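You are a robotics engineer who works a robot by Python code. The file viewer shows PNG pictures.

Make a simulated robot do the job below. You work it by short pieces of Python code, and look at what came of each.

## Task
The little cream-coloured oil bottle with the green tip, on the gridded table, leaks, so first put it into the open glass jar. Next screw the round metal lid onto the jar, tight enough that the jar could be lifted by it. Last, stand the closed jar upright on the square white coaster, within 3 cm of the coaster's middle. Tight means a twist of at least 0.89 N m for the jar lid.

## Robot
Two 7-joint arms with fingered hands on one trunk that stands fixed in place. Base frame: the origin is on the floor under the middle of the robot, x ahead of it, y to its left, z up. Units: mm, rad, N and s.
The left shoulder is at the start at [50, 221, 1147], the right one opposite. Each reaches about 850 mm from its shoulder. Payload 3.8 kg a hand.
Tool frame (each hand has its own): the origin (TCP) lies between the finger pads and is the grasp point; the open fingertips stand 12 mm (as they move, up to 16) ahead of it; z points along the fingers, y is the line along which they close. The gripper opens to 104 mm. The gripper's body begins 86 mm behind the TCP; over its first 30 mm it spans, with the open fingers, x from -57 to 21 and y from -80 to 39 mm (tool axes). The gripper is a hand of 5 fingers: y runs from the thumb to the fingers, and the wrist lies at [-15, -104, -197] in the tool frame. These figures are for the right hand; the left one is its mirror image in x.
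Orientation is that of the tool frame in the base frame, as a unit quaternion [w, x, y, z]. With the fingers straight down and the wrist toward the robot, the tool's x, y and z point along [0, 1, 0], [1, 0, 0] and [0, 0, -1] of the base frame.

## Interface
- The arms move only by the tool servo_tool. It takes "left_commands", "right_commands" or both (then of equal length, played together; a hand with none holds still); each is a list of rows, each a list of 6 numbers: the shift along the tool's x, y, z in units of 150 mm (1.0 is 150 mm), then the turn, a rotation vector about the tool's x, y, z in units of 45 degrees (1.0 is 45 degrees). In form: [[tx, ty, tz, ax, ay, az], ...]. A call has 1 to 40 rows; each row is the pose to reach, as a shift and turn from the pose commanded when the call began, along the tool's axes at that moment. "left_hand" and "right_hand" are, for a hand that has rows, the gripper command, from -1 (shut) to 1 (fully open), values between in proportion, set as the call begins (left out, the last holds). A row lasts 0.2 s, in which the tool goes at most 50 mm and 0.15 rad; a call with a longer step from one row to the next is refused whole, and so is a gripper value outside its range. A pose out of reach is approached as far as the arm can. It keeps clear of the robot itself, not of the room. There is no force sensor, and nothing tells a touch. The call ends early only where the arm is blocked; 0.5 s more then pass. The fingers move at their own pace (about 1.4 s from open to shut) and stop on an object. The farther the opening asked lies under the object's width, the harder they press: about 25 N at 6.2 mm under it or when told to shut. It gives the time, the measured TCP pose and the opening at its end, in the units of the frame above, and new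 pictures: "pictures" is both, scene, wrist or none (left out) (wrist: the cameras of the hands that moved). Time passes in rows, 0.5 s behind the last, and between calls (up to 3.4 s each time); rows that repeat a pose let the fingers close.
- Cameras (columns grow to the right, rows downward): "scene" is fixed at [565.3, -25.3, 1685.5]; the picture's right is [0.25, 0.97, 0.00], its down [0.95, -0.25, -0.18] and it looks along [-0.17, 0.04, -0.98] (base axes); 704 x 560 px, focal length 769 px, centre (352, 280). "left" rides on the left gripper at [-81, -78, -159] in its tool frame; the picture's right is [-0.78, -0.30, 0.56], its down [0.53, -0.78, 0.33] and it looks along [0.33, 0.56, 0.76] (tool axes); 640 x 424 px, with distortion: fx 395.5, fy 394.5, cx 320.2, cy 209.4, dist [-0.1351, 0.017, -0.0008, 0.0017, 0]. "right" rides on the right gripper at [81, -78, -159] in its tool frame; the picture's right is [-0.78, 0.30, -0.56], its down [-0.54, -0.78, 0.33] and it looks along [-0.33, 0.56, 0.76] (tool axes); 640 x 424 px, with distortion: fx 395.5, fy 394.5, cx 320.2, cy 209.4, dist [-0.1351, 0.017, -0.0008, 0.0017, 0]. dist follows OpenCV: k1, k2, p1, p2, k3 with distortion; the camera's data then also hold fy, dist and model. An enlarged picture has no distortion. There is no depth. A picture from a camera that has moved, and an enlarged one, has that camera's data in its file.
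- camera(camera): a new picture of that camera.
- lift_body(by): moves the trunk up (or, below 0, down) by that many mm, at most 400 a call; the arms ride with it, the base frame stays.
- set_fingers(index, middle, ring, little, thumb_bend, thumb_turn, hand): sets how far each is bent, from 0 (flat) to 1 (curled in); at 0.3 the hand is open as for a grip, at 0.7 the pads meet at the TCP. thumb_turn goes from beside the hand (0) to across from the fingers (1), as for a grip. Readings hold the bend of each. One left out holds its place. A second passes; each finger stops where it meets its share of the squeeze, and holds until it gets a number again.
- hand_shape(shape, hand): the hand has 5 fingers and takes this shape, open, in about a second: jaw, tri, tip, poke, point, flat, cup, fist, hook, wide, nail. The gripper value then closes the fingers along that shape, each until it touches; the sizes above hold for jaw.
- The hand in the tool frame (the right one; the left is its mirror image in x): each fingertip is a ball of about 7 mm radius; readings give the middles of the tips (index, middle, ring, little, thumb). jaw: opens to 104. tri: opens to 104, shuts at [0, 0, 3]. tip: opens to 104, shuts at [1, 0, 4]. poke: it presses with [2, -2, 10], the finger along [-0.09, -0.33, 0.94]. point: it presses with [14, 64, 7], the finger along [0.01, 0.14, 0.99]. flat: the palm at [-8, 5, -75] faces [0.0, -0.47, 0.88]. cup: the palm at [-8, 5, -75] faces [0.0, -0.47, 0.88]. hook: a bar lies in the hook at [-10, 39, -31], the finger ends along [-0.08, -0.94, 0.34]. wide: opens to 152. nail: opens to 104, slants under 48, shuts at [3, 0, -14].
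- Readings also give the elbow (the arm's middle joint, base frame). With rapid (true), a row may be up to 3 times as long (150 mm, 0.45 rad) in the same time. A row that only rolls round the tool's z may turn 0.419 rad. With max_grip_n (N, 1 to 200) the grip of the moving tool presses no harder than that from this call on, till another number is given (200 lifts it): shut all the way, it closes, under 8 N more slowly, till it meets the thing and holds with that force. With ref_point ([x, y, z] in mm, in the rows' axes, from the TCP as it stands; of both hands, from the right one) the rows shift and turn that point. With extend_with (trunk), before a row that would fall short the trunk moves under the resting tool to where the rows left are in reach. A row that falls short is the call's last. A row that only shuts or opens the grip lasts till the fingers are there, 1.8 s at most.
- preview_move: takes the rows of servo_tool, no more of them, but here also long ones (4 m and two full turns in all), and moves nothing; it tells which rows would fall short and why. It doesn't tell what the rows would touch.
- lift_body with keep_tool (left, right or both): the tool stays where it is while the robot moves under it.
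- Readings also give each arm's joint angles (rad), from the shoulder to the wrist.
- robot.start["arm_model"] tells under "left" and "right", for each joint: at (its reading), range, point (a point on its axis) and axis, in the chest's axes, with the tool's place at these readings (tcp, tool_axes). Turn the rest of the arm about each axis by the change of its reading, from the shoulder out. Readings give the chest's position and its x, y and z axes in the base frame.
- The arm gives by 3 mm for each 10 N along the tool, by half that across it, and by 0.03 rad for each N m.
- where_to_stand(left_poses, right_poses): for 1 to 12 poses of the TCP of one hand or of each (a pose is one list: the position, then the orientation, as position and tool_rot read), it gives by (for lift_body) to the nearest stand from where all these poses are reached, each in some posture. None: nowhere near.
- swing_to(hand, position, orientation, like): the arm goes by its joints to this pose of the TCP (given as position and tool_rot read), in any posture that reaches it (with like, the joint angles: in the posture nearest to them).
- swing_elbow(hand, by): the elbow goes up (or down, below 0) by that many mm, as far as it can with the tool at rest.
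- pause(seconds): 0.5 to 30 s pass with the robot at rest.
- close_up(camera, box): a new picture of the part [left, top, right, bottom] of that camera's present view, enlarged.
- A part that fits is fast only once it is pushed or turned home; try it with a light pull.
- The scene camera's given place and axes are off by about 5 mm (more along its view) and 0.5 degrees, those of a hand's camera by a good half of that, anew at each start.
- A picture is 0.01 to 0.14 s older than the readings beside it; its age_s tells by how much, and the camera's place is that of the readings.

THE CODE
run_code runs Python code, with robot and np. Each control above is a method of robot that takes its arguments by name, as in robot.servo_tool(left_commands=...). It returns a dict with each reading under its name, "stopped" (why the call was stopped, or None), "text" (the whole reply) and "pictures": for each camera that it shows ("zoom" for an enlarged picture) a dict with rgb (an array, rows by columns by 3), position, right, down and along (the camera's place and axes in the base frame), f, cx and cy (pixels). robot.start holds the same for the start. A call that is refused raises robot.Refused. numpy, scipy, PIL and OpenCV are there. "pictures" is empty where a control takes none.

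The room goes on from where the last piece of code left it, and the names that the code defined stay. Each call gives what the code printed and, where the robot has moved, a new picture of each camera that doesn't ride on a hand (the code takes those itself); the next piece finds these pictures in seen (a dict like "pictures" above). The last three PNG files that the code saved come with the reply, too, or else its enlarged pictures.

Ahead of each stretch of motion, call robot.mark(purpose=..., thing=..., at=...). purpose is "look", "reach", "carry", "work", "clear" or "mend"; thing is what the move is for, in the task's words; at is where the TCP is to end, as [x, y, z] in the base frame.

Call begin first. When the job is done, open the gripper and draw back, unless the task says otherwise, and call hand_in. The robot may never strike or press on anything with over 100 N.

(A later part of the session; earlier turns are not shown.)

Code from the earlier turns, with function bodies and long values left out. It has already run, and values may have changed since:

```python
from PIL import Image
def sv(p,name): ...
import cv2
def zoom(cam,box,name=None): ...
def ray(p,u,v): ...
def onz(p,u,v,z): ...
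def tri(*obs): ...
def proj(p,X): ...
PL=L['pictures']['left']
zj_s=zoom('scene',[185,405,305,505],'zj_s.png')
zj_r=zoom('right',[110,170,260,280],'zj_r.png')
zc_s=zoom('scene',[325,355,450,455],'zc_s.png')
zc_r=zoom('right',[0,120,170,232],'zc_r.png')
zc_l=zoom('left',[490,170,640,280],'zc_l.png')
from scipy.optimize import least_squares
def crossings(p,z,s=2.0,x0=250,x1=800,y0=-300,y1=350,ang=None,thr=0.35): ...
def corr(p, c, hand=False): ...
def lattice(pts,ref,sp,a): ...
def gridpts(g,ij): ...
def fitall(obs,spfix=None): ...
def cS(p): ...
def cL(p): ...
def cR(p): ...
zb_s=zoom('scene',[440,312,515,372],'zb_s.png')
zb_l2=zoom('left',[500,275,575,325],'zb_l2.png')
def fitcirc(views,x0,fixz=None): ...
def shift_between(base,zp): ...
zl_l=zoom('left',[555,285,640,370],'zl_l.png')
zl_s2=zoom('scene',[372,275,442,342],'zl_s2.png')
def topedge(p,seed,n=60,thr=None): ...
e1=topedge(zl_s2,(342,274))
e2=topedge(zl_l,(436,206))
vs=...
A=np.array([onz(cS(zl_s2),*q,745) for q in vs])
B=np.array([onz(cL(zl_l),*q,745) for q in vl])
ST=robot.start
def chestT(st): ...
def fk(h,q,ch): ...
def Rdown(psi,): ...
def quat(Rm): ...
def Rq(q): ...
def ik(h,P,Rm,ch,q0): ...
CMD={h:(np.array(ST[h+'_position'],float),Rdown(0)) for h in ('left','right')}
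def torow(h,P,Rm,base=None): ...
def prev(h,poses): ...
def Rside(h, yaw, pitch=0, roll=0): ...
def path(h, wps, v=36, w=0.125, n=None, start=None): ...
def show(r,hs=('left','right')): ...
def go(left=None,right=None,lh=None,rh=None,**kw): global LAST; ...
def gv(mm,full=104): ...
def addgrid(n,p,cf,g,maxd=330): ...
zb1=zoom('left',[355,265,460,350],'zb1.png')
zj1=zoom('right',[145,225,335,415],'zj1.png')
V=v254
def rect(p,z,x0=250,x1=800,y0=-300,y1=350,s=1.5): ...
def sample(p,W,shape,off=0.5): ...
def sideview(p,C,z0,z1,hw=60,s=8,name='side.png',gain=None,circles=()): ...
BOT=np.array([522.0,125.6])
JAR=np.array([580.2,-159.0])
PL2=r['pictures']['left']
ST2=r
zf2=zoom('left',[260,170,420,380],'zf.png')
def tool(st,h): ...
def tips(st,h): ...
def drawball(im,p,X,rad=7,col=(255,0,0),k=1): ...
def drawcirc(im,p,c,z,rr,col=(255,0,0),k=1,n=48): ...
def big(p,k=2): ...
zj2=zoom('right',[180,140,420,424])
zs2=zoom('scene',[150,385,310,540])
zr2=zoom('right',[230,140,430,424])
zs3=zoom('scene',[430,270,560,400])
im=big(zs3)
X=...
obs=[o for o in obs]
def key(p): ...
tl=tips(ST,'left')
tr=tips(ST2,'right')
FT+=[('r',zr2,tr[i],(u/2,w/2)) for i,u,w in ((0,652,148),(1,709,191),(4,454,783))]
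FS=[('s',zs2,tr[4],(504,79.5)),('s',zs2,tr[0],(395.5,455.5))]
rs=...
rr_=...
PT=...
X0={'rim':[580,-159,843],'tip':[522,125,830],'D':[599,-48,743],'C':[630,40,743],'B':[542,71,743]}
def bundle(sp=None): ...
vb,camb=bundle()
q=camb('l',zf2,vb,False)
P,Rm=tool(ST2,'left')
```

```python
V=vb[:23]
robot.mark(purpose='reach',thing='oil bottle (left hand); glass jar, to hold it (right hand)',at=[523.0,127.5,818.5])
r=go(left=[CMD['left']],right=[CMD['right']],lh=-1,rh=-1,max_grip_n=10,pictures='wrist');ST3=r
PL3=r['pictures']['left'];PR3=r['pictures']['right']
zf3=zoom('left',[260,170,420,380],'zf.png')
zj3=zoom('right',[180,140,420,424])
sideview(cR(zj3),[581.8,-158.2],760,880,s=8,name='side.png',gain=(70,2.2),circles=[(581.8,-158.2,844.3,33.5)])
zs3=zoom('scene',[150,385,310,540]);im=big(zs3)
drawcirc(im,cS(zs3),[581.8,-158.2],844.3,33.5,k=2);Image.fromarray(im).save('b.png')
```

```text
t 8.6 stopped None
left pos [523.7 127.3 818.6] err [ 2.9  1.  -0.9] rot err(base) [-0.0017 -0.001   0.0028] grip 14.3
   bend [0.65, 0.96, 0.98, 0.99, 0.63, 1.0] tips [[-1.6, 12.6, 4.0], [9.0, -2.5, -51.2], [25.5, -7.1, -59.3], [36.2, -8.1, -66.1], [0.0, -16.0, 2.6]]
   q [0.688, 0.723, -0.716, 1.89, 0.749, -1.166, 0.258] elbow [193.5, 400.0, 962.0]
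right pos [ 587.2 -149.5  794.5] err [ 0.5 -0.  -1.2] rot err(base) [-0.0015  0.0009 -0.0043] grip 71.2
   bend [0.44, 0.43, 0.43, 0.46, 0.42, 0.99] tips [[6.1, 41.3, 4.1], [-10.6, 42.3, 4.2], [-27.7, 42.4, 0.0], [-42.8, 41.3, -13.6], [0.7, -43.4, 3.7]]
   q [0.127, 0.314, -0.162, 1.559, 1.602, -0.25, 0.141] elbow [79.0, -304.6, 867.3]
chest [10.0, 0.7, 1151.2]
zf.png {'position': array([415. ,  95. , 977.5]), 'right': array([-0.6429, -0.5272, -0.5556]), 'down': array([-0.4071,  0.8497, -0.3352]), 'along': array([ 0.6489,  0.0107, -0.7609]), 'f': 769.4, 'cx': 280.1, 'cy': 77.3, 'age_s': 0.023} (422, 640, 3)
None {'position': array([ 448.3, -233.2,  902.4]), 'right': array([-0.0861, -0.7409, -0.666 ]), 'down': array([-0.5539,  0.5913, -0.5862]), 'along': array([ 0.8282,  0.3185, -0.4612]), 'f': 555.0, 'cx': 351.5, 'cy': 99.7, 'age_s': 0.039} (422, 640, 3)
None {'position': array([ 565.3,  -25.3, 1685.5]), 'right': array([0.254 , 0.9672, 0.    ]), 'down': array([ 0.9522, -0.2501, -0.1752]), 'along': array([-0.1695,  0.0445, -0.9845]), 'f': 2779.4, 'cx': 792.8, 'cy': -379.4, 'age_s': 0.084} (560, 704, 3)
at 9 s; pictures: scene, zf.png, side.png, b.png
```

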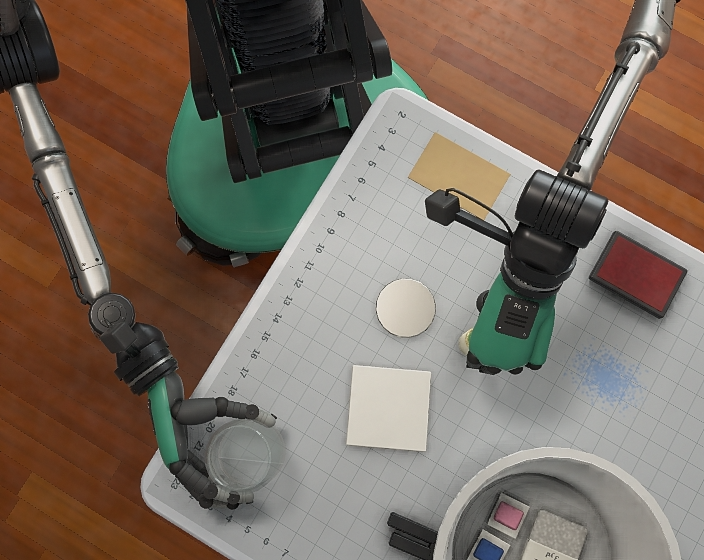

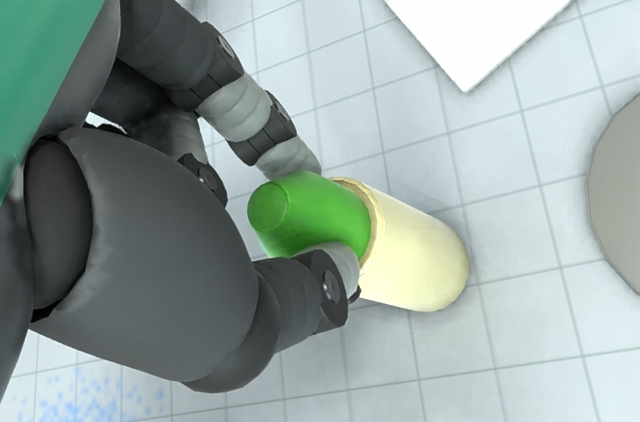

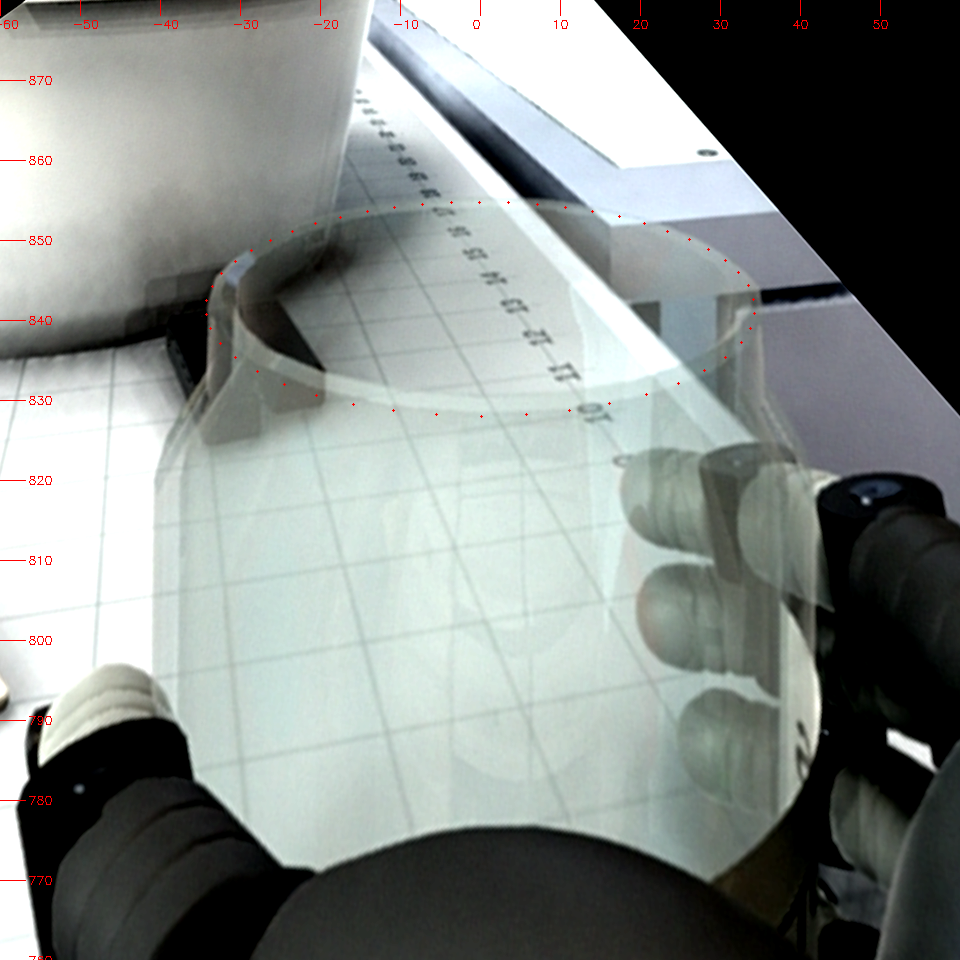

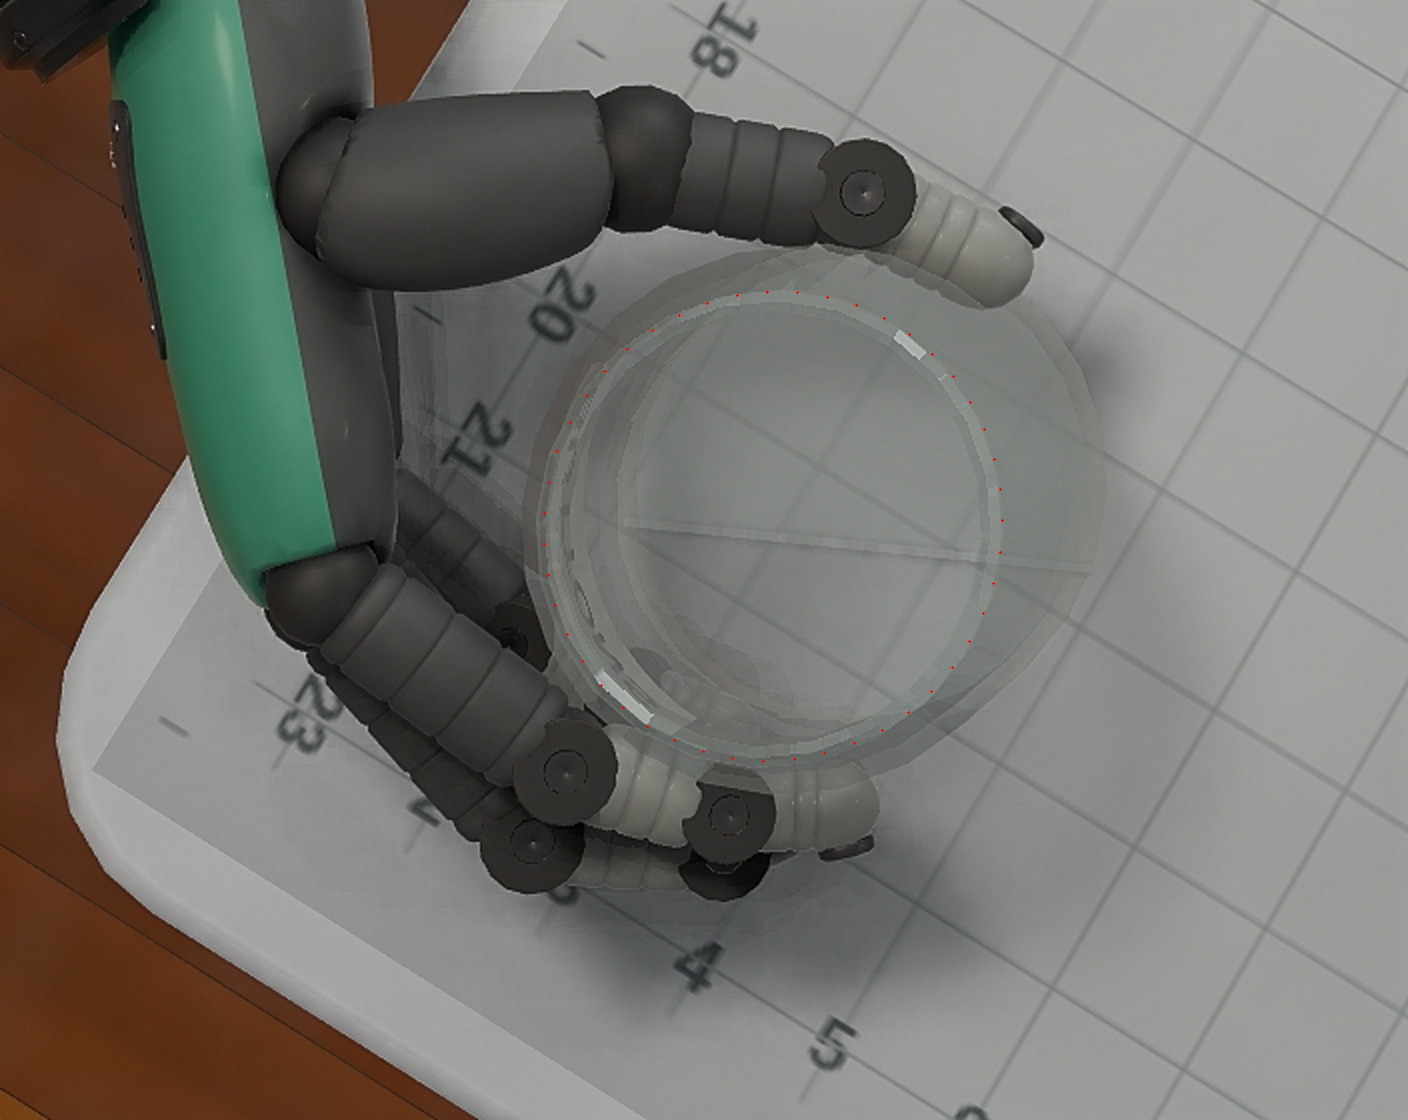

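```python
robot.mark(purpose='carry',thing='oil bottle into the glass jar',at=[581.8,-158.2,826.0])
P0,R0=CMD['left']
r=go(left=[(P0+[0,0,d],R0) for d in (3,9,16,20)],pictures='wrist');ST4=r
zf4=zoom('left',[260,170,420,380],'zf.png')
a=np.array(zf3['rgb']).astype(float);b=np.array(zf4['rgb']).astype(float)
Image.fromarray(((a+b)/2).astype('uint8')).resize((1280,844)).save('a.png')
```

```text
t 9.8 stopped None
left pos [521.4 126.1 839.2] err [ 0.6 -0.2 -0.3] rot err(base) [-0.0017 -0.001   0.0028] grip 13.8
   bend [0.65, 1.0, 1.0, 1.0, 0.64, 1.0] tips [[-1.6, 12.6, 4.0], [8.3, -1.7, -58.7], [24.4, -5.5, -64.8], [37.3, -5.7, -69.6], [0.0, -16.0, 2.6]]
   q [0.712, 0.73, -0.698, 1.925, 0.773, -1.215, 0.271] elbow [194.5, 402.4, 965.0]
right pos [ 587.1 -149.3  794.5] err [ 0.4  0.2 -1.2] rot err(base) [-0.0014  0.0013 -0.0005] grip 70.8
   bend [0.44, 0.44, 0.43, 0.46, 0.42, 0.99] tips [[6.1, 41.3, 4.1], [-11.4, 40.5, 4.2], [-27.7, 42.4, 0.0], [-42.8, 41.3, -13.6], [-0.4, -43.4, 3.5]]
   q [0.127, 0.314, -0.162, 1.559, 1.602, -0.25, 0.143] elbow [79.0, -304.6, 867.3]
chest [10.0, 0.7, 1151.2]
zf.png {'position': array([413.6,  95.1, 999.3]), 'right': array([-0.6431, -0.5283, -0.5544]), 'down': array([-0.4082,  0.849 , -0.3355]), 'along': array([ 0.648 ,  0.0106, -0.7616]), 'f': 769.4, 'cx': 280.1, 'cy': 77.3, 'age_s': 0.027} (422, 640, 3)
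at 10 s; pictures: scene, zf.png, a.png
```

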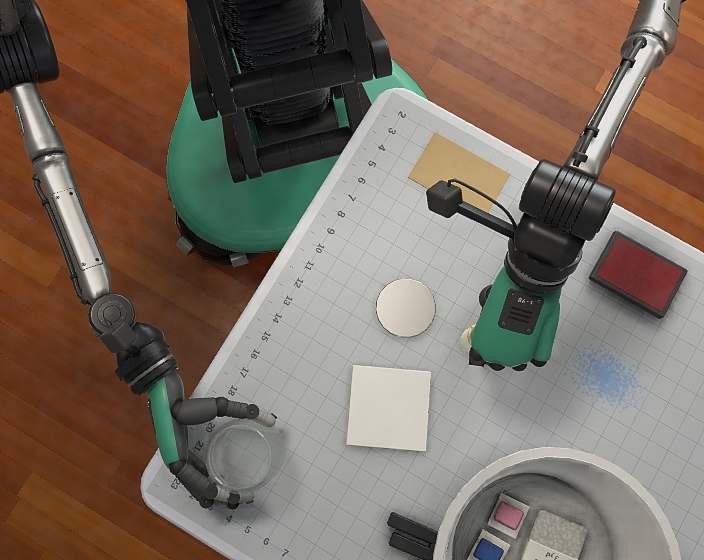

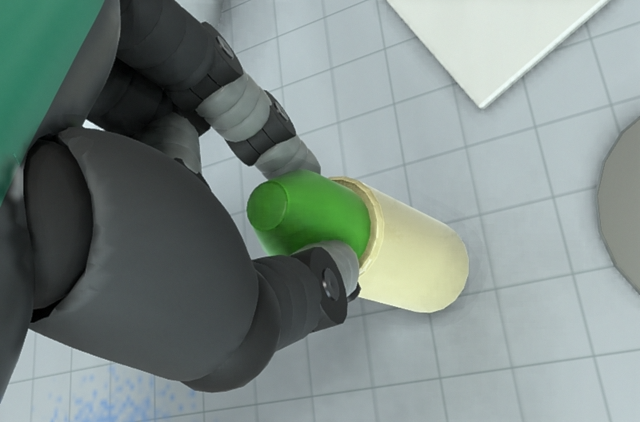

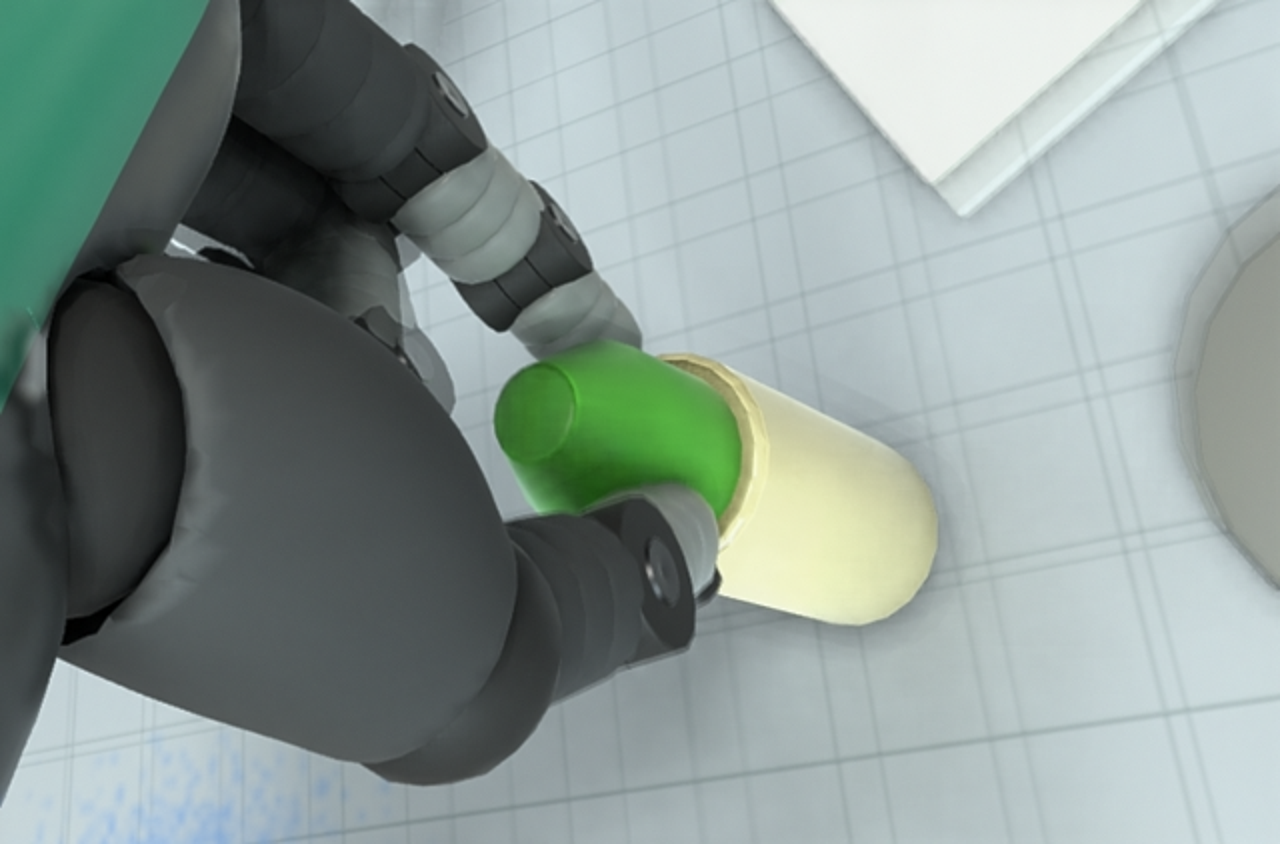

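```python
JAR=np.array([581.8,-158.0]);RB2=Rdown(-50)
T=JAR+[0.3,-0.8]
ps=path('left',[(np.array([524,105,915.]),Rdown(-32)),(np.array([550,-20,952.]),Rdown(-41)),(np.r_[T+[-3,14],950],RB2),(np.r_[T,925],RB2),(np.r_[T,862],RB2)],v=32)
print(len(ps));pv=prev('left',ps)
if 'every row' in pv['text']:
    r=go(left=ps,pictures='both');ST5=r
    PR5=robot.camera(camera='right')['pictures']['right'];PL5=r['pictures']['left'];sv(PL5,'left.png');sv(PR5,'right.png')
    zj5=zoom('right',[90,60,400,400])
    sideview(cR(zj5),JAR,760,910,s=7,name='side.png',gain=(20,1.4),circles=[(JAR[0],JAR[1],844.3,33.5)])
```

```text
16
every row is in reach
left fingertips at the last pose, as now bent (base frame): [[590.0, -170.0, 858.0], [587.0, -152.0, 921.0], [598.0, -139.0, 927.0], [607.0, -131.0, 932.0], [572.0, -147.0, 859.0]]
t 13.3 stopped None
left pos [ 582.9 -159.8  860.8] err [ 0.8 -1.  -1.2] rot err(base) [-0.0026  0.0012 -0.0021] grip 13.8
   bend [0.65, 1.0, 1.0, 1.0, 0.64, 1.0] tips [[-1.6, 12.6, 4.0], [8.3, -1.7, -58.7], [24.4, -5.5, -64.8], [37.3, -5.7, -69.6], [0.0, -16.0, 2.6]]
   q [1.318, -0.017, -1.227, 1.056, 0.983, -1.014, 0.124] elbow [324.2, 188.5, 1045.3]
right pos [ 587.1 -149.4  794.5] err [ 0.4  0.1 -1.2] rot err(base) [-0.0014  0.0013 -0.0005] grip 70.4
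   bend [0.44, 0.44, 0.43, 0.46, 0.42, 0.99] tips [[5.6, 40.2, 4.4], [-11.4, 40.5, 4.2], [-27.7, 42.4, 0.0], [-42.8, 41.3, -13.6], [-0.4, -43.4, 3.5]]
   q [0.127, 0.316, -0.164, 1.56, 1.6, -0.248, 0.147] elbow [79.0, -304.6, 867.3]
chest [10.1, 0.6, 1151.0]
None {'position': array([ 448.2, -233.2,  902.5]), 'right': array([-0.0861, -0.7411, -0.6658]), 'down': array([-0.5541,  0.5911, -0.5862]), 'along': array([ 0.8281,  0.3184, -0.4615]), 'f': 450.2, 'cx': 416.7, 'cy': 183.4, 'age_s': 0.039} (422, 640, 3)
at 13 s; pictures: scene, left.png, right.png, side.png
```

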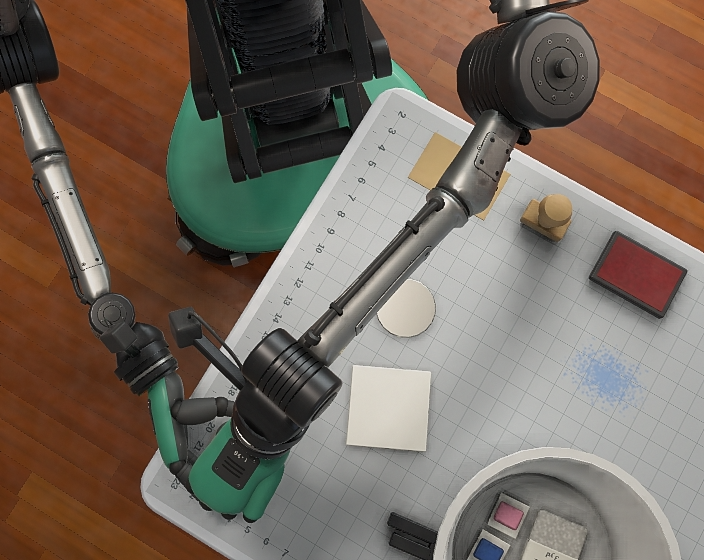

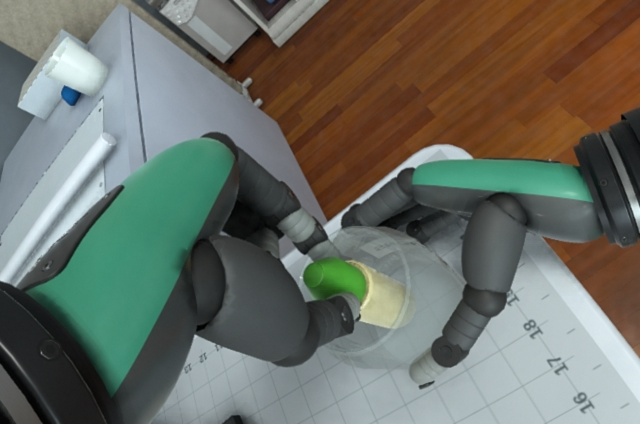

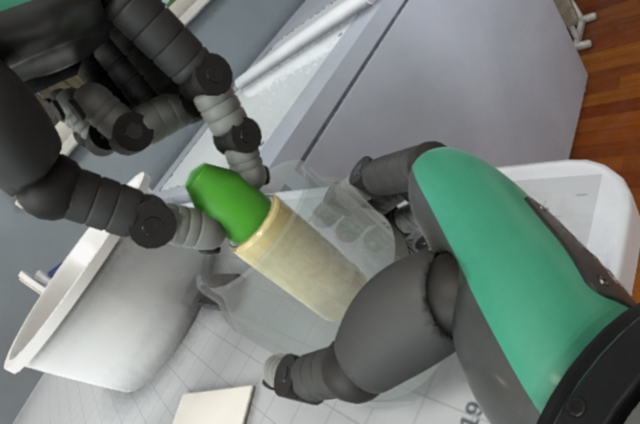

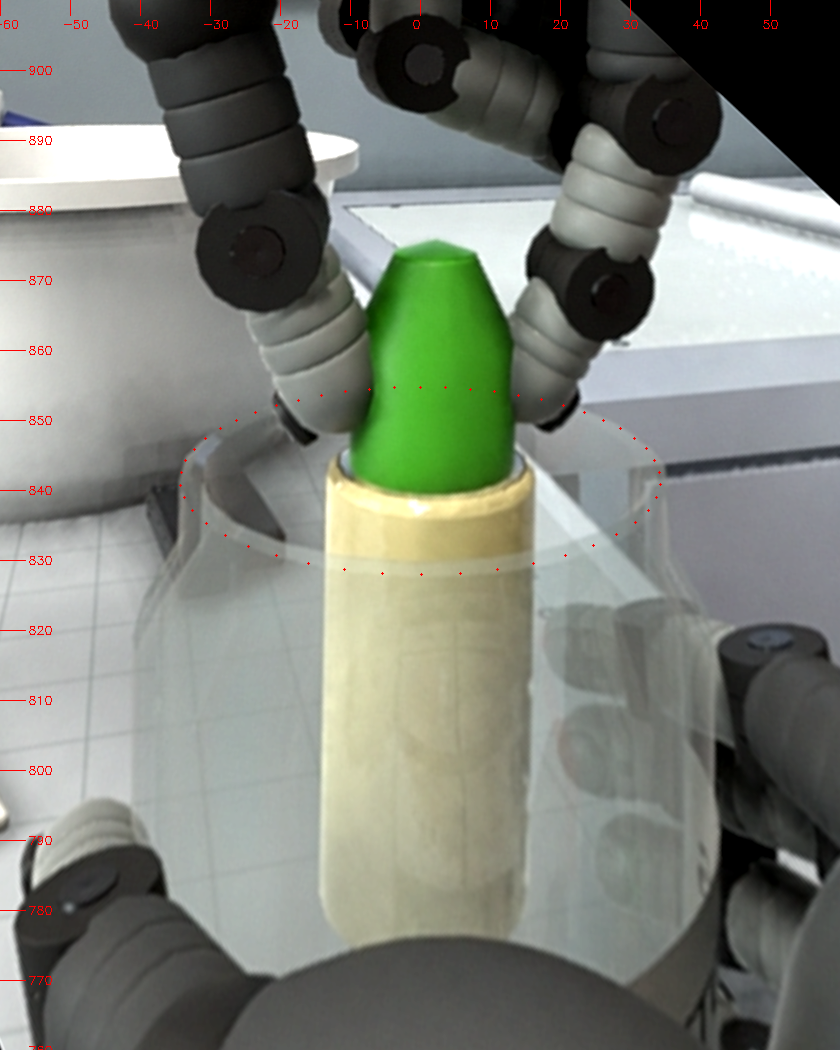

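```python
P0,R0=CMD['left']
T=P0-R0[:,1]*2.3
r=go(left=[(T+[0,0,-5],R0),(T+[0,0,-12],R0),(T+[0,0,-17],R0),(T+[0,0,-19],R0)])
zj6=zoom('right',[90,60,400,400])
sideview(cR(zj6),JAR,760,910,s=7,name='side.png',gain=(20,1.4),circles=[(JAR[0],JAR[1],844.3,30.7)])
zf6=zoom('left',[260,170,460,400],'zf.png')
```

```text
t 14.4 stopped None
left pos [ 580.9 -157.9  842.6] err [ 0.3 -0.9 -0.4] rot err(base) [-0.0032  0.0031 -0.0021] grip 13.8
   bend [0.65, 1.0, 1.0, 1.0, 0.64, 1.0] tips [[-1.6, 12.6, 4.0], [8.3, -1.7, -58.7], [24.4, -5.5, -64.8], [37.3, -5.7, -69.6], [0.0, -16.0, 2.6]]
   q [1.286, -0.012, -1.237, 1.052, 0.965, -0.986, 0.122] elbow [319.6, 190.2, 1031.6]
right pos [ 587.1 -149.4  794.5] err [ 0.4  0.1 -1.2] rot err(base) [-0.0014  0.0013 -0.0005] grip 70.4
   bend [0.44, 0.44, 0.43, 0.46, 0.42, 0.99] tips [[5.6, 40.2, 4.4], [-11.4, 40.5, 4.2], [-27.7, 42.4, 0.0], [-42.8, 41.3, -13.6], [-0.4, -43.4, 3.5]]
   q [0.127, 0.316, -0.164, 1.56, 1.6, -0.248, 0.147] elbow [79.0, -304.6, 867.3]
chest [10.2, 0.7, 1151.0]
None {'position': array([ 448.3, -233.2,  902.5]), 'right': array([-0.0862, -0.7411, -0.6658]), 'down': array([-0.5541,  0.5911, -0.5861]), 'along': array([ 0.8281,  0.3184, -0.4615]), 'f': 450.2, 'cx': 416.7, 'cy': 183.4, 'age_s': 0.042} (422, 640, 3)
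zf.png {'position': array([ 468.9, -150.5, 1001.8]), 'right': array([-0.7863, -0.2692, -0.5561]), 'down': array([-0.086 ,  0.939 , -0.3329]), 'along': array([ 0.6119, -0.214 , -0.7615]), 'f': 691.5, 'cx': 246.3, 'cy': 70.1, 'age_s': 0.026} (422, 640, 3)
at 14 s; pictures: scene, side.png, zf.png
```

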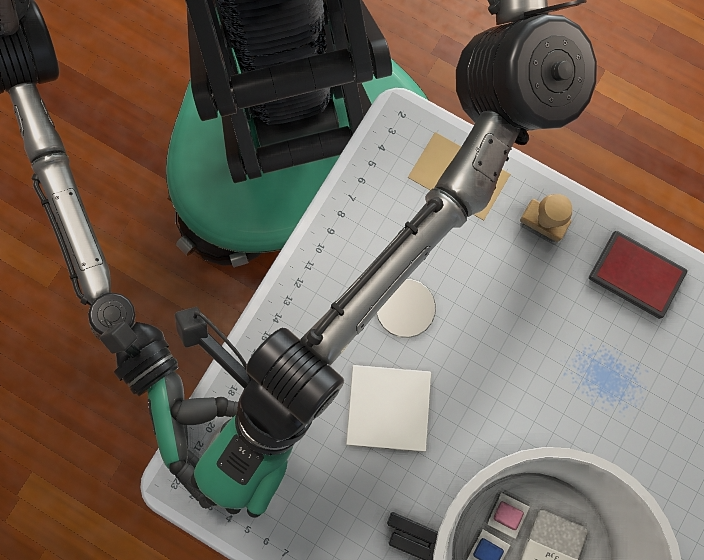

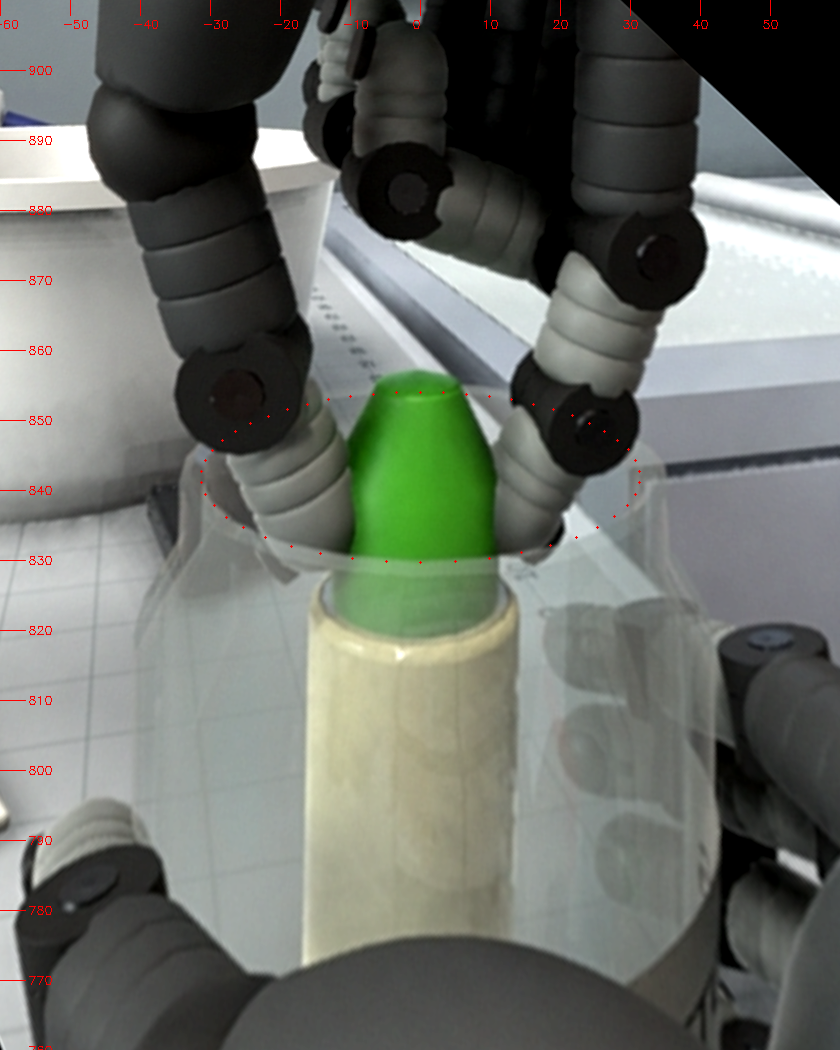

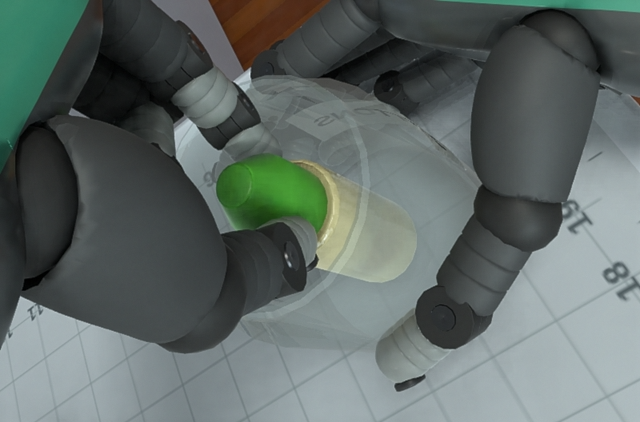

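```python
robot.mark(purpose='clear',thing='oil bottle',at=[581.0,-157.0,885.0])
r=go(left=[CMD['left']],lh=gv(22))
zj7=zoom('right',[90,60,400,400])
sideview(cR(zj7),JAR,760,910,s=7,name='side.png',gain=(20,1.4),circles=[(JAR[0],JAR[1],844.3,30.7)])
zf7=zoom('left',[260,170,460,400],'zf.png')
```

```text
t 16.0 stopped None
left pos [ 581.2 -157.8  842.6] err [ 0.6 -0.8 -0.4] rot err(base) [-0.0026  0.0012 -0.0021] grip 21.9
   bend [0.61, 0.94, 0.95, 0.97, 0.61, 1.0] tips [[-1.1, 18.6, 3.9], [8.0, -3.7, -48.9], [24.9, -6.9, -56.0], [36.2, -8.1, -63.2], [0.0, -19.7, 3.0]]
   q [1.288, -0.014, -1.237, 1.051, 0.965, -0.986, 0.12] elbow [319.6, 190.2, 1031.6]
right pos [ 587.1 -149.4  794.5] err [ 0.4  0.1 -1.2] rot err(base) [-0.0025  0.0006  0.0008] grip 70.9
   bend [0.44, 0.44, 0.43, 0.46, 0.42, 0.99] tips [[5.6, 40.2, 4.4], [-11.4, 40.5, 4.2], [-27.7, 42.4, 0.0], [-42.8, 41.3, -13.6], [-0.4, -43.4, 3.5]]
   q [0.127, 0.314, -0.162, 1.56, 1.6, -0.248, 0.145] elbow [79.0, -304.6, 867.3]
chest [10.1, 0.6, 1151.0]
None {'position': array([ 448.2, -233.2,  902.4]), 'right': array([-0.0861, -0.7411, -0.6659]), 'down': array([-0.5539,  0.5912, -0.5863]), 'along': array([ 0.8282,  0.3184, -0.4613]), 'f': 450.2, 'cx': 416.7, 'cy': 183.4, 'age_s': 0.031} (422, 640, 3)
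zf.png {'position': array([ 469. , -150.5, 1001.8]), 'right': array([-0.786 , -0.2694, -0.5565]), 'down': array([-0.0861,  0.9391, -0.3328]), 'along': array([ 0.6123, -0.2137, -0.7612]), 'f': 691.5, 'cx': 246.3, 'cy': 70.1, 'age_s': 0.015} (422, 640, 3)
at 16 s; pictures: scene, side.png, zf.png
```

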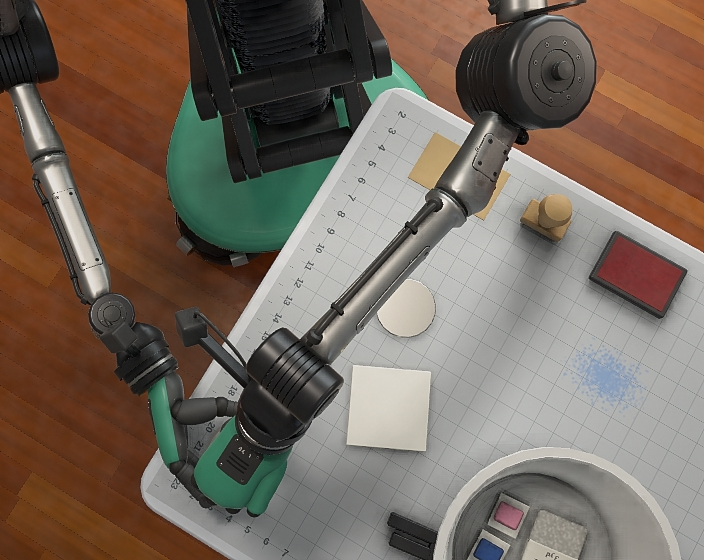

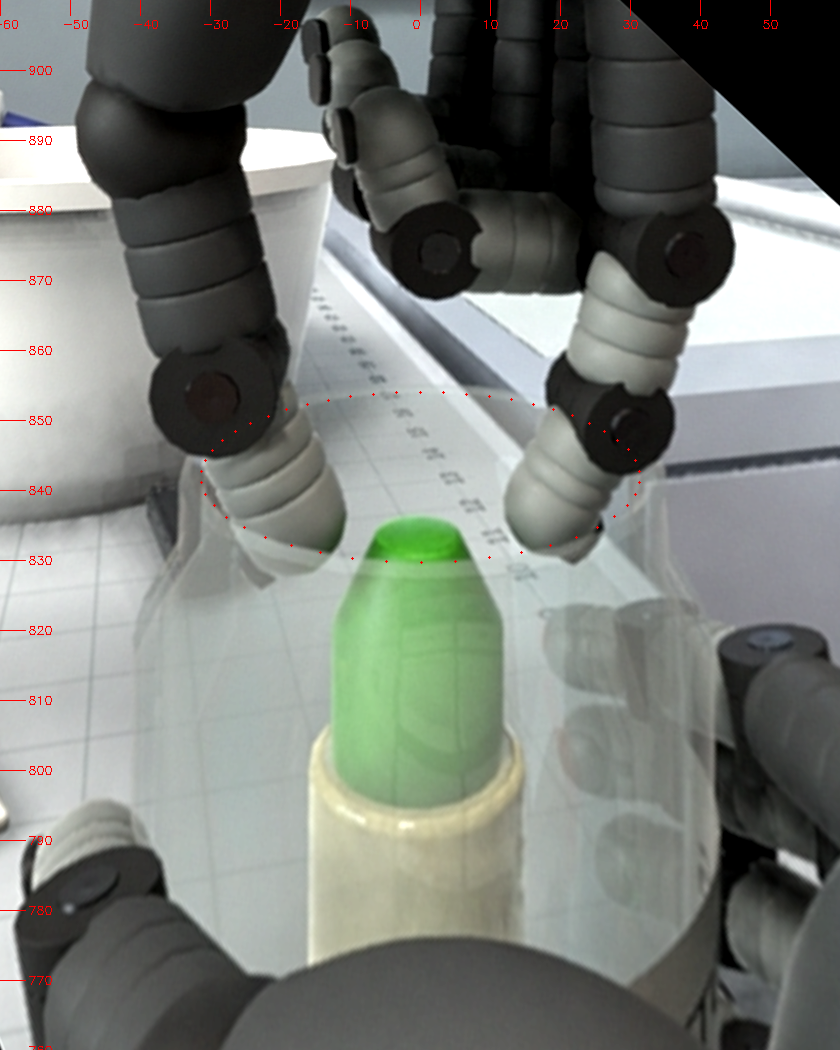

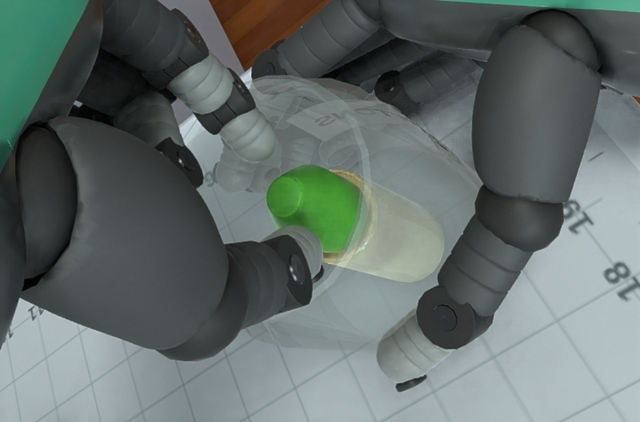

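```python
lid=fitcirc([(cS(zl_s2),e1),(cL(zl_l),e2)],[450,70,35,755]);LID=lid[:2].copy()
RL=Rdown(-10)
robot.mark(purpose='reach',thing='round metal lid',at=[float(LID[0]),float(LID[1]),752.0])
P0,R0=CMD['left']
ps=path('left',[(P0+[0,0,32],R0),(np.array([555,-110,895.]),Rdown(-42)),(np.array([478,30,850.]),Rdown(-16)),(np.r_[LID,795],RL)],v=38)
print(len(ps));pv=prev('left',ps)
if 'every row' in pv['text']:
    r=go(left=ps)
    r=robot.hand_shape(shape='tri',hand='left');show(r,['left']);ST8=r
    PL8=robot.camera(camera='left')['pictures']['left'];sv(PL8,'left.png')
    uv=proj(cL(PL8),np.r_[LID,745])[0];print(uv)
    zl8=zoom('left',[int(uv[0]-80),int(uv[1]-75),int(uv[0]+80),int(uv[1]+75)]);Image.fromarray(big(zl8)).save('a.png')
```

```text
[458.4  63.9  35.9 738.5] rms 0.34
11
every row is in reach
left fingertips at the last pose, as now bent (base frame): [[476.0, 59.0, 791.0], [456.0, 72.0, 844.0], [456.0, 89.0, 851.0], [457.0, 100.0, 858.0], [440.0, 67.0, 792.0]]
t 18.6 stopped None
left pos [459.8  64.5 793.4] err [ 1.4  0.6 -1.6] rot err(base) [-0.0002 -0.0028 -0.0068] grip 21.9
   bend [0.61, 0.93, 0.95, 0.96, 0.61, 1.0] tips [[-1.1, 18.6, 3.9], [8.1, -2.3, -46.6], [24.9, -6.9, -56.0], [35.9, -8.4, -61.5], [0.0, -19.7, 3.0]]
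   q [0.969, 0.754, -1.281, 2.077, 0.415, -1.297, 1.126] elbow [227.3, 399.1, 996.1]
right pos [ 587.1 -149.4  794.5] err [ 0.4  0.1 -1.2] rot err(base) [-0.0063 -0.0016 -0.0001] grip 70.4
   bend [0.44, 0.44, 0.43, 0.46, 0.42, 0.99] tips [[5.6, 40.2, 4.4], [-11.4, 40.5, 4.2], [-27.7, 42.4, 0.0], [-42.8, 41.3, -13.6], [-0.4, -43.4, 3.5]]
   q [0.127, 0.318, -0.164, 1.562, 1.597, -0.246, 0.15] elbow [77.3, -304.8, 867.8]
chest [10.2, 0.7, 1150.6]
t 19.5 stopped None
left pos [459.9  63.4 793.5] err [ 1.5 -0.5 -1.5] rot err(base) [-0.0018 -0.0041  0.0032] grip 91.2
   bend [0.31, 0.35, 0.95, 0.96, 0.37, 0.98] tips [[-7.9, 57.4, 3.0], [9.5, 52.9, 3.9], [24.9, -6.9, -56.0], [35.9, -8.4, -61.5], [-0.1, -58.4, 0.7]]
   q [0.967, 0.747, -1.279, 2.075, 0.412, -1.306, 1.133] elbow [228.7, 398.3, 993.4]
chest [10.3, 0.6, 1150.5]
[377.68864799 295.74294651]
None {'position': array([369.2,  -2.1, 953.4]), 'right': array([-0.4231, -0.7163, -0.555 ]), 'down': array([-0.6733,  0.6584, -0.3365]), 'along': array([ 0.6063,  0.2313, -0.7609]), 'f': 1063.3, 'cx': 160.8, 'cy': -28.7, 'age_s': 0.019} (422, 640, 3)
at 20 s; pictures: scene, left.png, a.png
```

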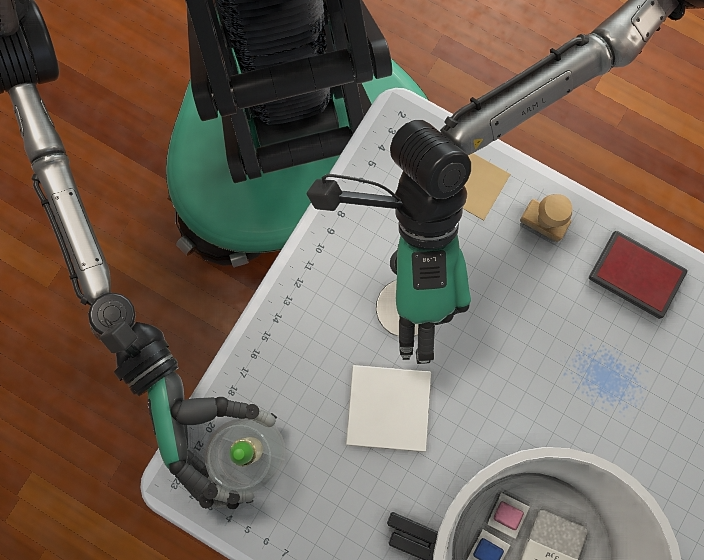

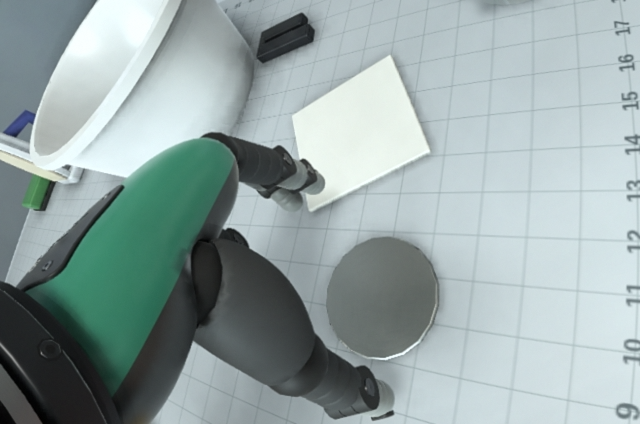

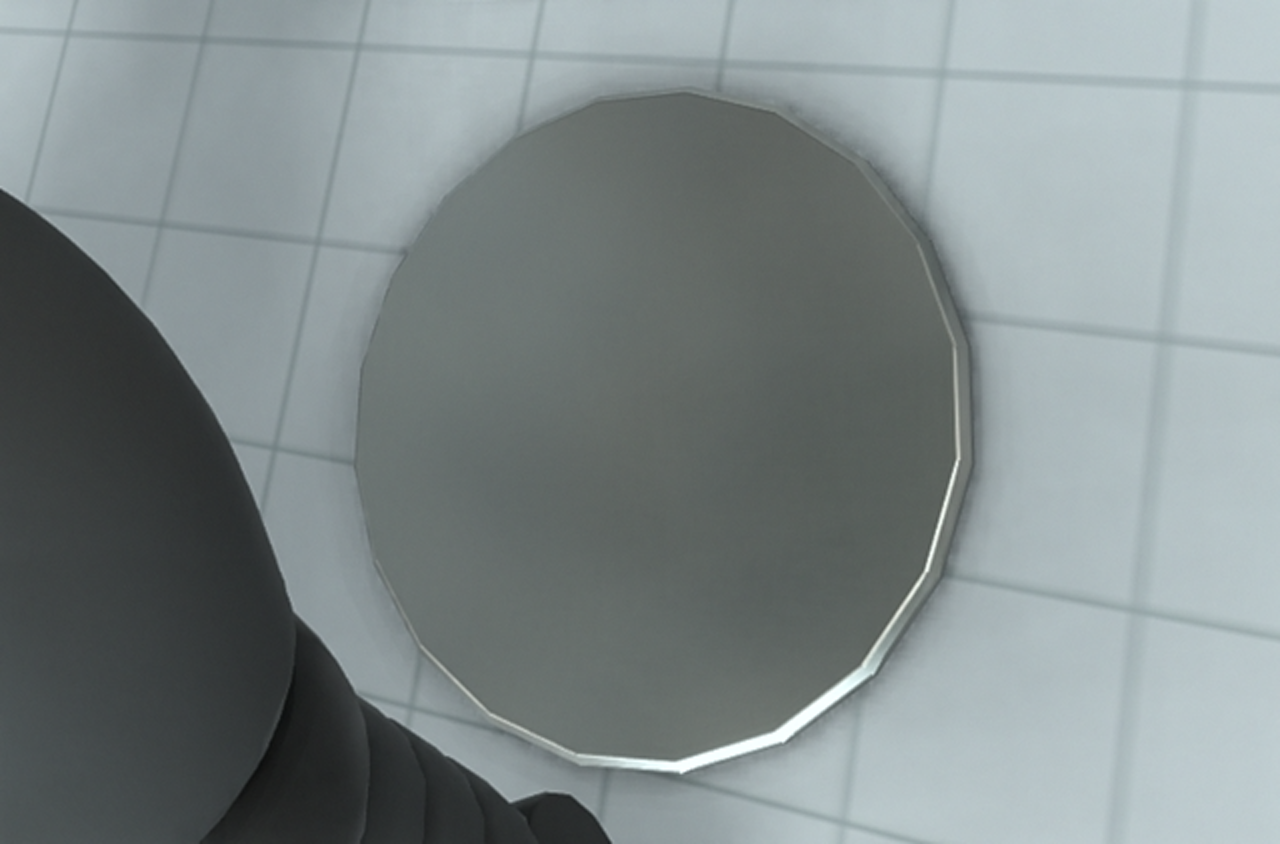

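```python
obs.append(addgrid('l',PL8,cL,V[:5],maxd=300))
vb,camb=bundle();V=vb[:23]
v8=[(687,93),(776,113),(857,166),(918,246),(955,348),(959,458),(926,570),(863,665),(778,730),(679,762),(579,754),(489,711),(420,645),(375,560),(356,465),(362,367),(393,274),(446,197),(516,138),(598,101)]
q8=camb('l',zl8,vb);qs=camb('s',zl_s2,vb);ql=camb('l',zl_l,vb)
A=np.array([onz(qs,*q,743) for q in vs]);B=np.array([onz(q8,q[0]/2,q[1]/2,743) for q in v8]);out=[]
for i,a in enumerate(A):
    j=np.linalg.norm(B-a,axis=1).argmin();t=tri((qs,*vs[i]),(q8,v8[j][0]/2,v8[j][1]/2));out.append(t[0]);print(i,j,t)
out=np.array(out);print(out.mean(0),np.linalg.norm(out[:,:2]-out[:,:2].mean(0),axis=1).mean())
for u,w in ((943,74),(1162,339),(1133,610),(725,63),(531,54),(318,243),(275,447),(412,709),(845,826)):
    X=onz(q8,u/2,w/2,V[2]);g=V[:5];a,sp=g[3],g[4];M=np.array([[np.cos(a),np.sin(a)],[-np.sin(a),np.cos(a)]]).T*sp
    ij=np.round(np.linalg.solve(M,X[:2]-g[:2]));print((X-gridpts(g,ij[None])[0]).round(2),end=' ')
ze=zoom('left',[395,290,450,360]);Image.fromarray(big(ze)).save('a.png')
```

```text
points 66 mean off [1.09 0.76 0.  ]
tip l [-0.5  0.4]
tip l [-1.1  1.2]
tip l [ 0.5 -0.3]
tip l [ 0.  -0.6]
tip l [ 0.2 -0.1]
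tip r [0. 0.]
tip r [-0.3  0.2]
tip r [ 0.3 -0.6]
tip s [-0.4  0.2]
tip s [-0.8  0.1]
cost 114.82384015432389 g [611.888 -56.679 739.822   0.785  25.471] [0.61 0.43 0.91 0.   0.04]
[[-2.6046  5.5584  7.531  -0.0028 -0.0045 -0.0049]
 [-3.2718  2.779  -1.4227 -0.0001  0.0024  0.0035]
 [ 0.9413 -1.2067 -1.345   0.0006  0.0009 -0.0029]]
[[1.35   1.5447 1.2836 0.0016 0.0014 0.0019]
 [0.3988 0.4256 0.827  0.0015 0.0013 0.0017]
 [0.6277 0.5809 0.9321 0.002  0.0023 0.0022]]
(np.float64(369.0), np.float64(-2.0), np.float64(954.0)) [ 0.8503 -0.3921 -0.2603 -0.0007 -0.001   0.0004]
(np.float64(374.0), np.float64(-121.0), np.float64(1280.0)) [ 0.3717  0.0198 -0.4453 -0.0007  0.0007 -0.0007]
(np.float64(391.0), np.float64(-329.0), np.float64(933.0)) [-0.0436 -0.1     0.2185  0.0012 -0.0002  0.0004]
(np.float64(415.0), np.float64(94.0), np.float64(1045.0)) [0.0206 0.0286 0.0365 0.0007 0.0015 0.0007]
(np.float64(415.0), np.float64(95.0), np.float64(977.0)) [ 0.1339  0.2621 -0.2411 -0.0003  0.0008 -0.0002]
(np.float64(440.0), np.float64(116.0), np.float64(1274.0)) [-0.2771 -0.3558  0.7454  0.001   0.0001 -0.0013]
(np.float64(448.0), np.float64(-233.0), np.float64(902.0)) [-0.252   0.3483 -0.1835 -0.0009 -0.0002 -0.0001]
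rim [ 581.7 -158.1  844.4] [0.7 0.5 0.8]
tip [522.5 128.4 831.2] [0.7 0.6 1.2]
D [600.1 -47.  742.5] [0.6 0.5 0.9]
C [631.   41.7 743.2] [0.7 0.5 1. ]
B [542.7  72.4 743.4] [0.7 0.5 1.5]
Traceback (most recent call last):
  File "code30", line 5, in <module>
    q8=camb('l',zl8,vb);qs=camb('s',zl_s2,vb);ql=camb('l',zl_l,vb)
  File "code23", line 24, in cam
    i=23+6*keys.index(key(p));q=corr(q,v[i:i+6])
           ~~~~~~~~~~^^^^^^^^
ValueError: (np.float64(369.0), np.float64(-2.0), np.float64(953.0)) is not in list
at 20 s; pictures: none, as the robot has not moved
```

```python
def same(zp,p):
    q=dict(zp)
    for k in ('position','right','down','along'): q[k]=p[k]
    return q
q8=camb('l',same(zl8,PL8),vb);qs=camb('s',zl_s2,vb);ql=camb('l',zl_l,vb)
A=np.array([onz(qs,*q,743) for q in vs]);B=np.array([onz(q8,q[0]/2,q[1]/2,743) for q in v8]);out=[]
for i,a in enumerate(A):
    j=np.linalg.norm(B-a,axis=1).argmin();t=tri((qs,*vs[i]),(q8,v8[j][0]/2,v8[j][1]/2));out.append(t[0]);print(i,j,t)
out=np.array(out);print(out.mean(0),np.linalg.norm(out[:,:2]-out[:,:2].mean(0),axis=1).mean())
for u,w in ((943,74),(1162,339),(1133,610),(725,63),(531,54),(318,243),(275,447),(412,709),(845,826)):
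    X=onz(q8,u/2,w/2,V[2]);g=V[:5];a,sp=g[3],g[4];M=np.array([[np.cos(a),np.sin(a)],[-np.sin(a),np.cos(a)]]).T*sp
    ij=np.round(np.linalg.solve(M,X[:2]-g[:2]));print((X-gridpts(g,ij[None])[0]).round(2),end=' ')
ze=zoom('left',[395,290,450,360]);Image.fromarray(big(ze)).save('a.png')
ze2=zoom('left',[380,110,450,190]);Image.fromarray(big(ze2)).save('b.png')
```

```text
0 8 (array([423.6,  69.2, 742.6]), [0.2, 0.2])
1 9 (array([427. ,  80.4, 741.9]), [0.3, 0.3])
2 10 (array([433.9,  89.5, 741.8]), [0.2, 0.2])
3 11 (array([443.2,  96. , 742.2]), [0.2, 0.2])
4 12 (array([454. ,  99.7, 741.9]), [0.1, 0.1])
5 13 (array([465. ,  99.5, 742.5]), [0.1, 0.1])
6 14 (array([475.9,  96. , 742.2]), [0.1, 0.1])
7 15 (array([485.6,  89.9, 741.5]), [0.2, 0.2])
8 16 (array([491.4,  80.2, 743.1]), [0.4, 0.4])
9 17 (array([495.1,  69.4, 742.5]), [0.3, 0.3])
10 18 (array([494.9,  58.3, 742.5]), [0.4, 0.4])
11 19 (array([491.5,  47.5, 742.4]), [0.4, 0.4])
12 0 (array([484.6,  38.3, 742.6]), [0.1, 0.1])
13 1 (array([475.4,  31.8, 742.7]), [0.3, 0.3])
14 2 (array([464.8,  28.3, 742.1]), [0.1, 0.1])
15 3 (array([453.6,  28.4, 742.3]), [0.1, 0.1])
16 4 (array([442.7,  31.7, 742.7]), [0.0, 0.0])
17 5 (array([433.7,  38.2, 743.2]), [0.2, 0.2])
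18 6 (array([427.2,  47.3, 743. ]), [0.1, 0.1])
19 7 (array([423.6,  58.2, 742.9]), [0.3, 0.3])
[459.335  63.89  742.43 ] 36.13834968085158
[-0.09 -0.36  0.  ] [0.08 0.08 0.  ] [0.04 0.35 0.  ] [-0.01 -0.43  0.  ] [ 0.14 -0.31  0.  ] [-0.05  0.03  0.  ] [0.   0.06 0.  ] [-0.26 -0.44  0.  ] [-0.33 -0.32  0.  ] None {'position': array([369.1,  -2. , 953.5]), 'right': array([-0.423 , -0.7163, -0.555 ]), 'down': array([-0.6732,  0.6584, -0.3367]), 'along': array([ 0.6065,  0.2312, -0.7608]), 'f': 2230.6, 'cx': -271.8, 'cy': -460.6, 'age_s': 0.046} (422, 640, 3)
None {'position': array([369.1,  -2. , 953.5]), 'right': array([-0.423 , -0.7163, -0.555 ]), 'down': array([-0.6732,  0.6584, -0.3367]), 'along': array([ 0.6065,  0.2312, -0.7608]), 'f': 2027.0, 'cx': -173.4, 'cy': 522.0, 'age_s': 0.03} (422, 640, 3)
at 23 s; pictures: a.png, b.png
```

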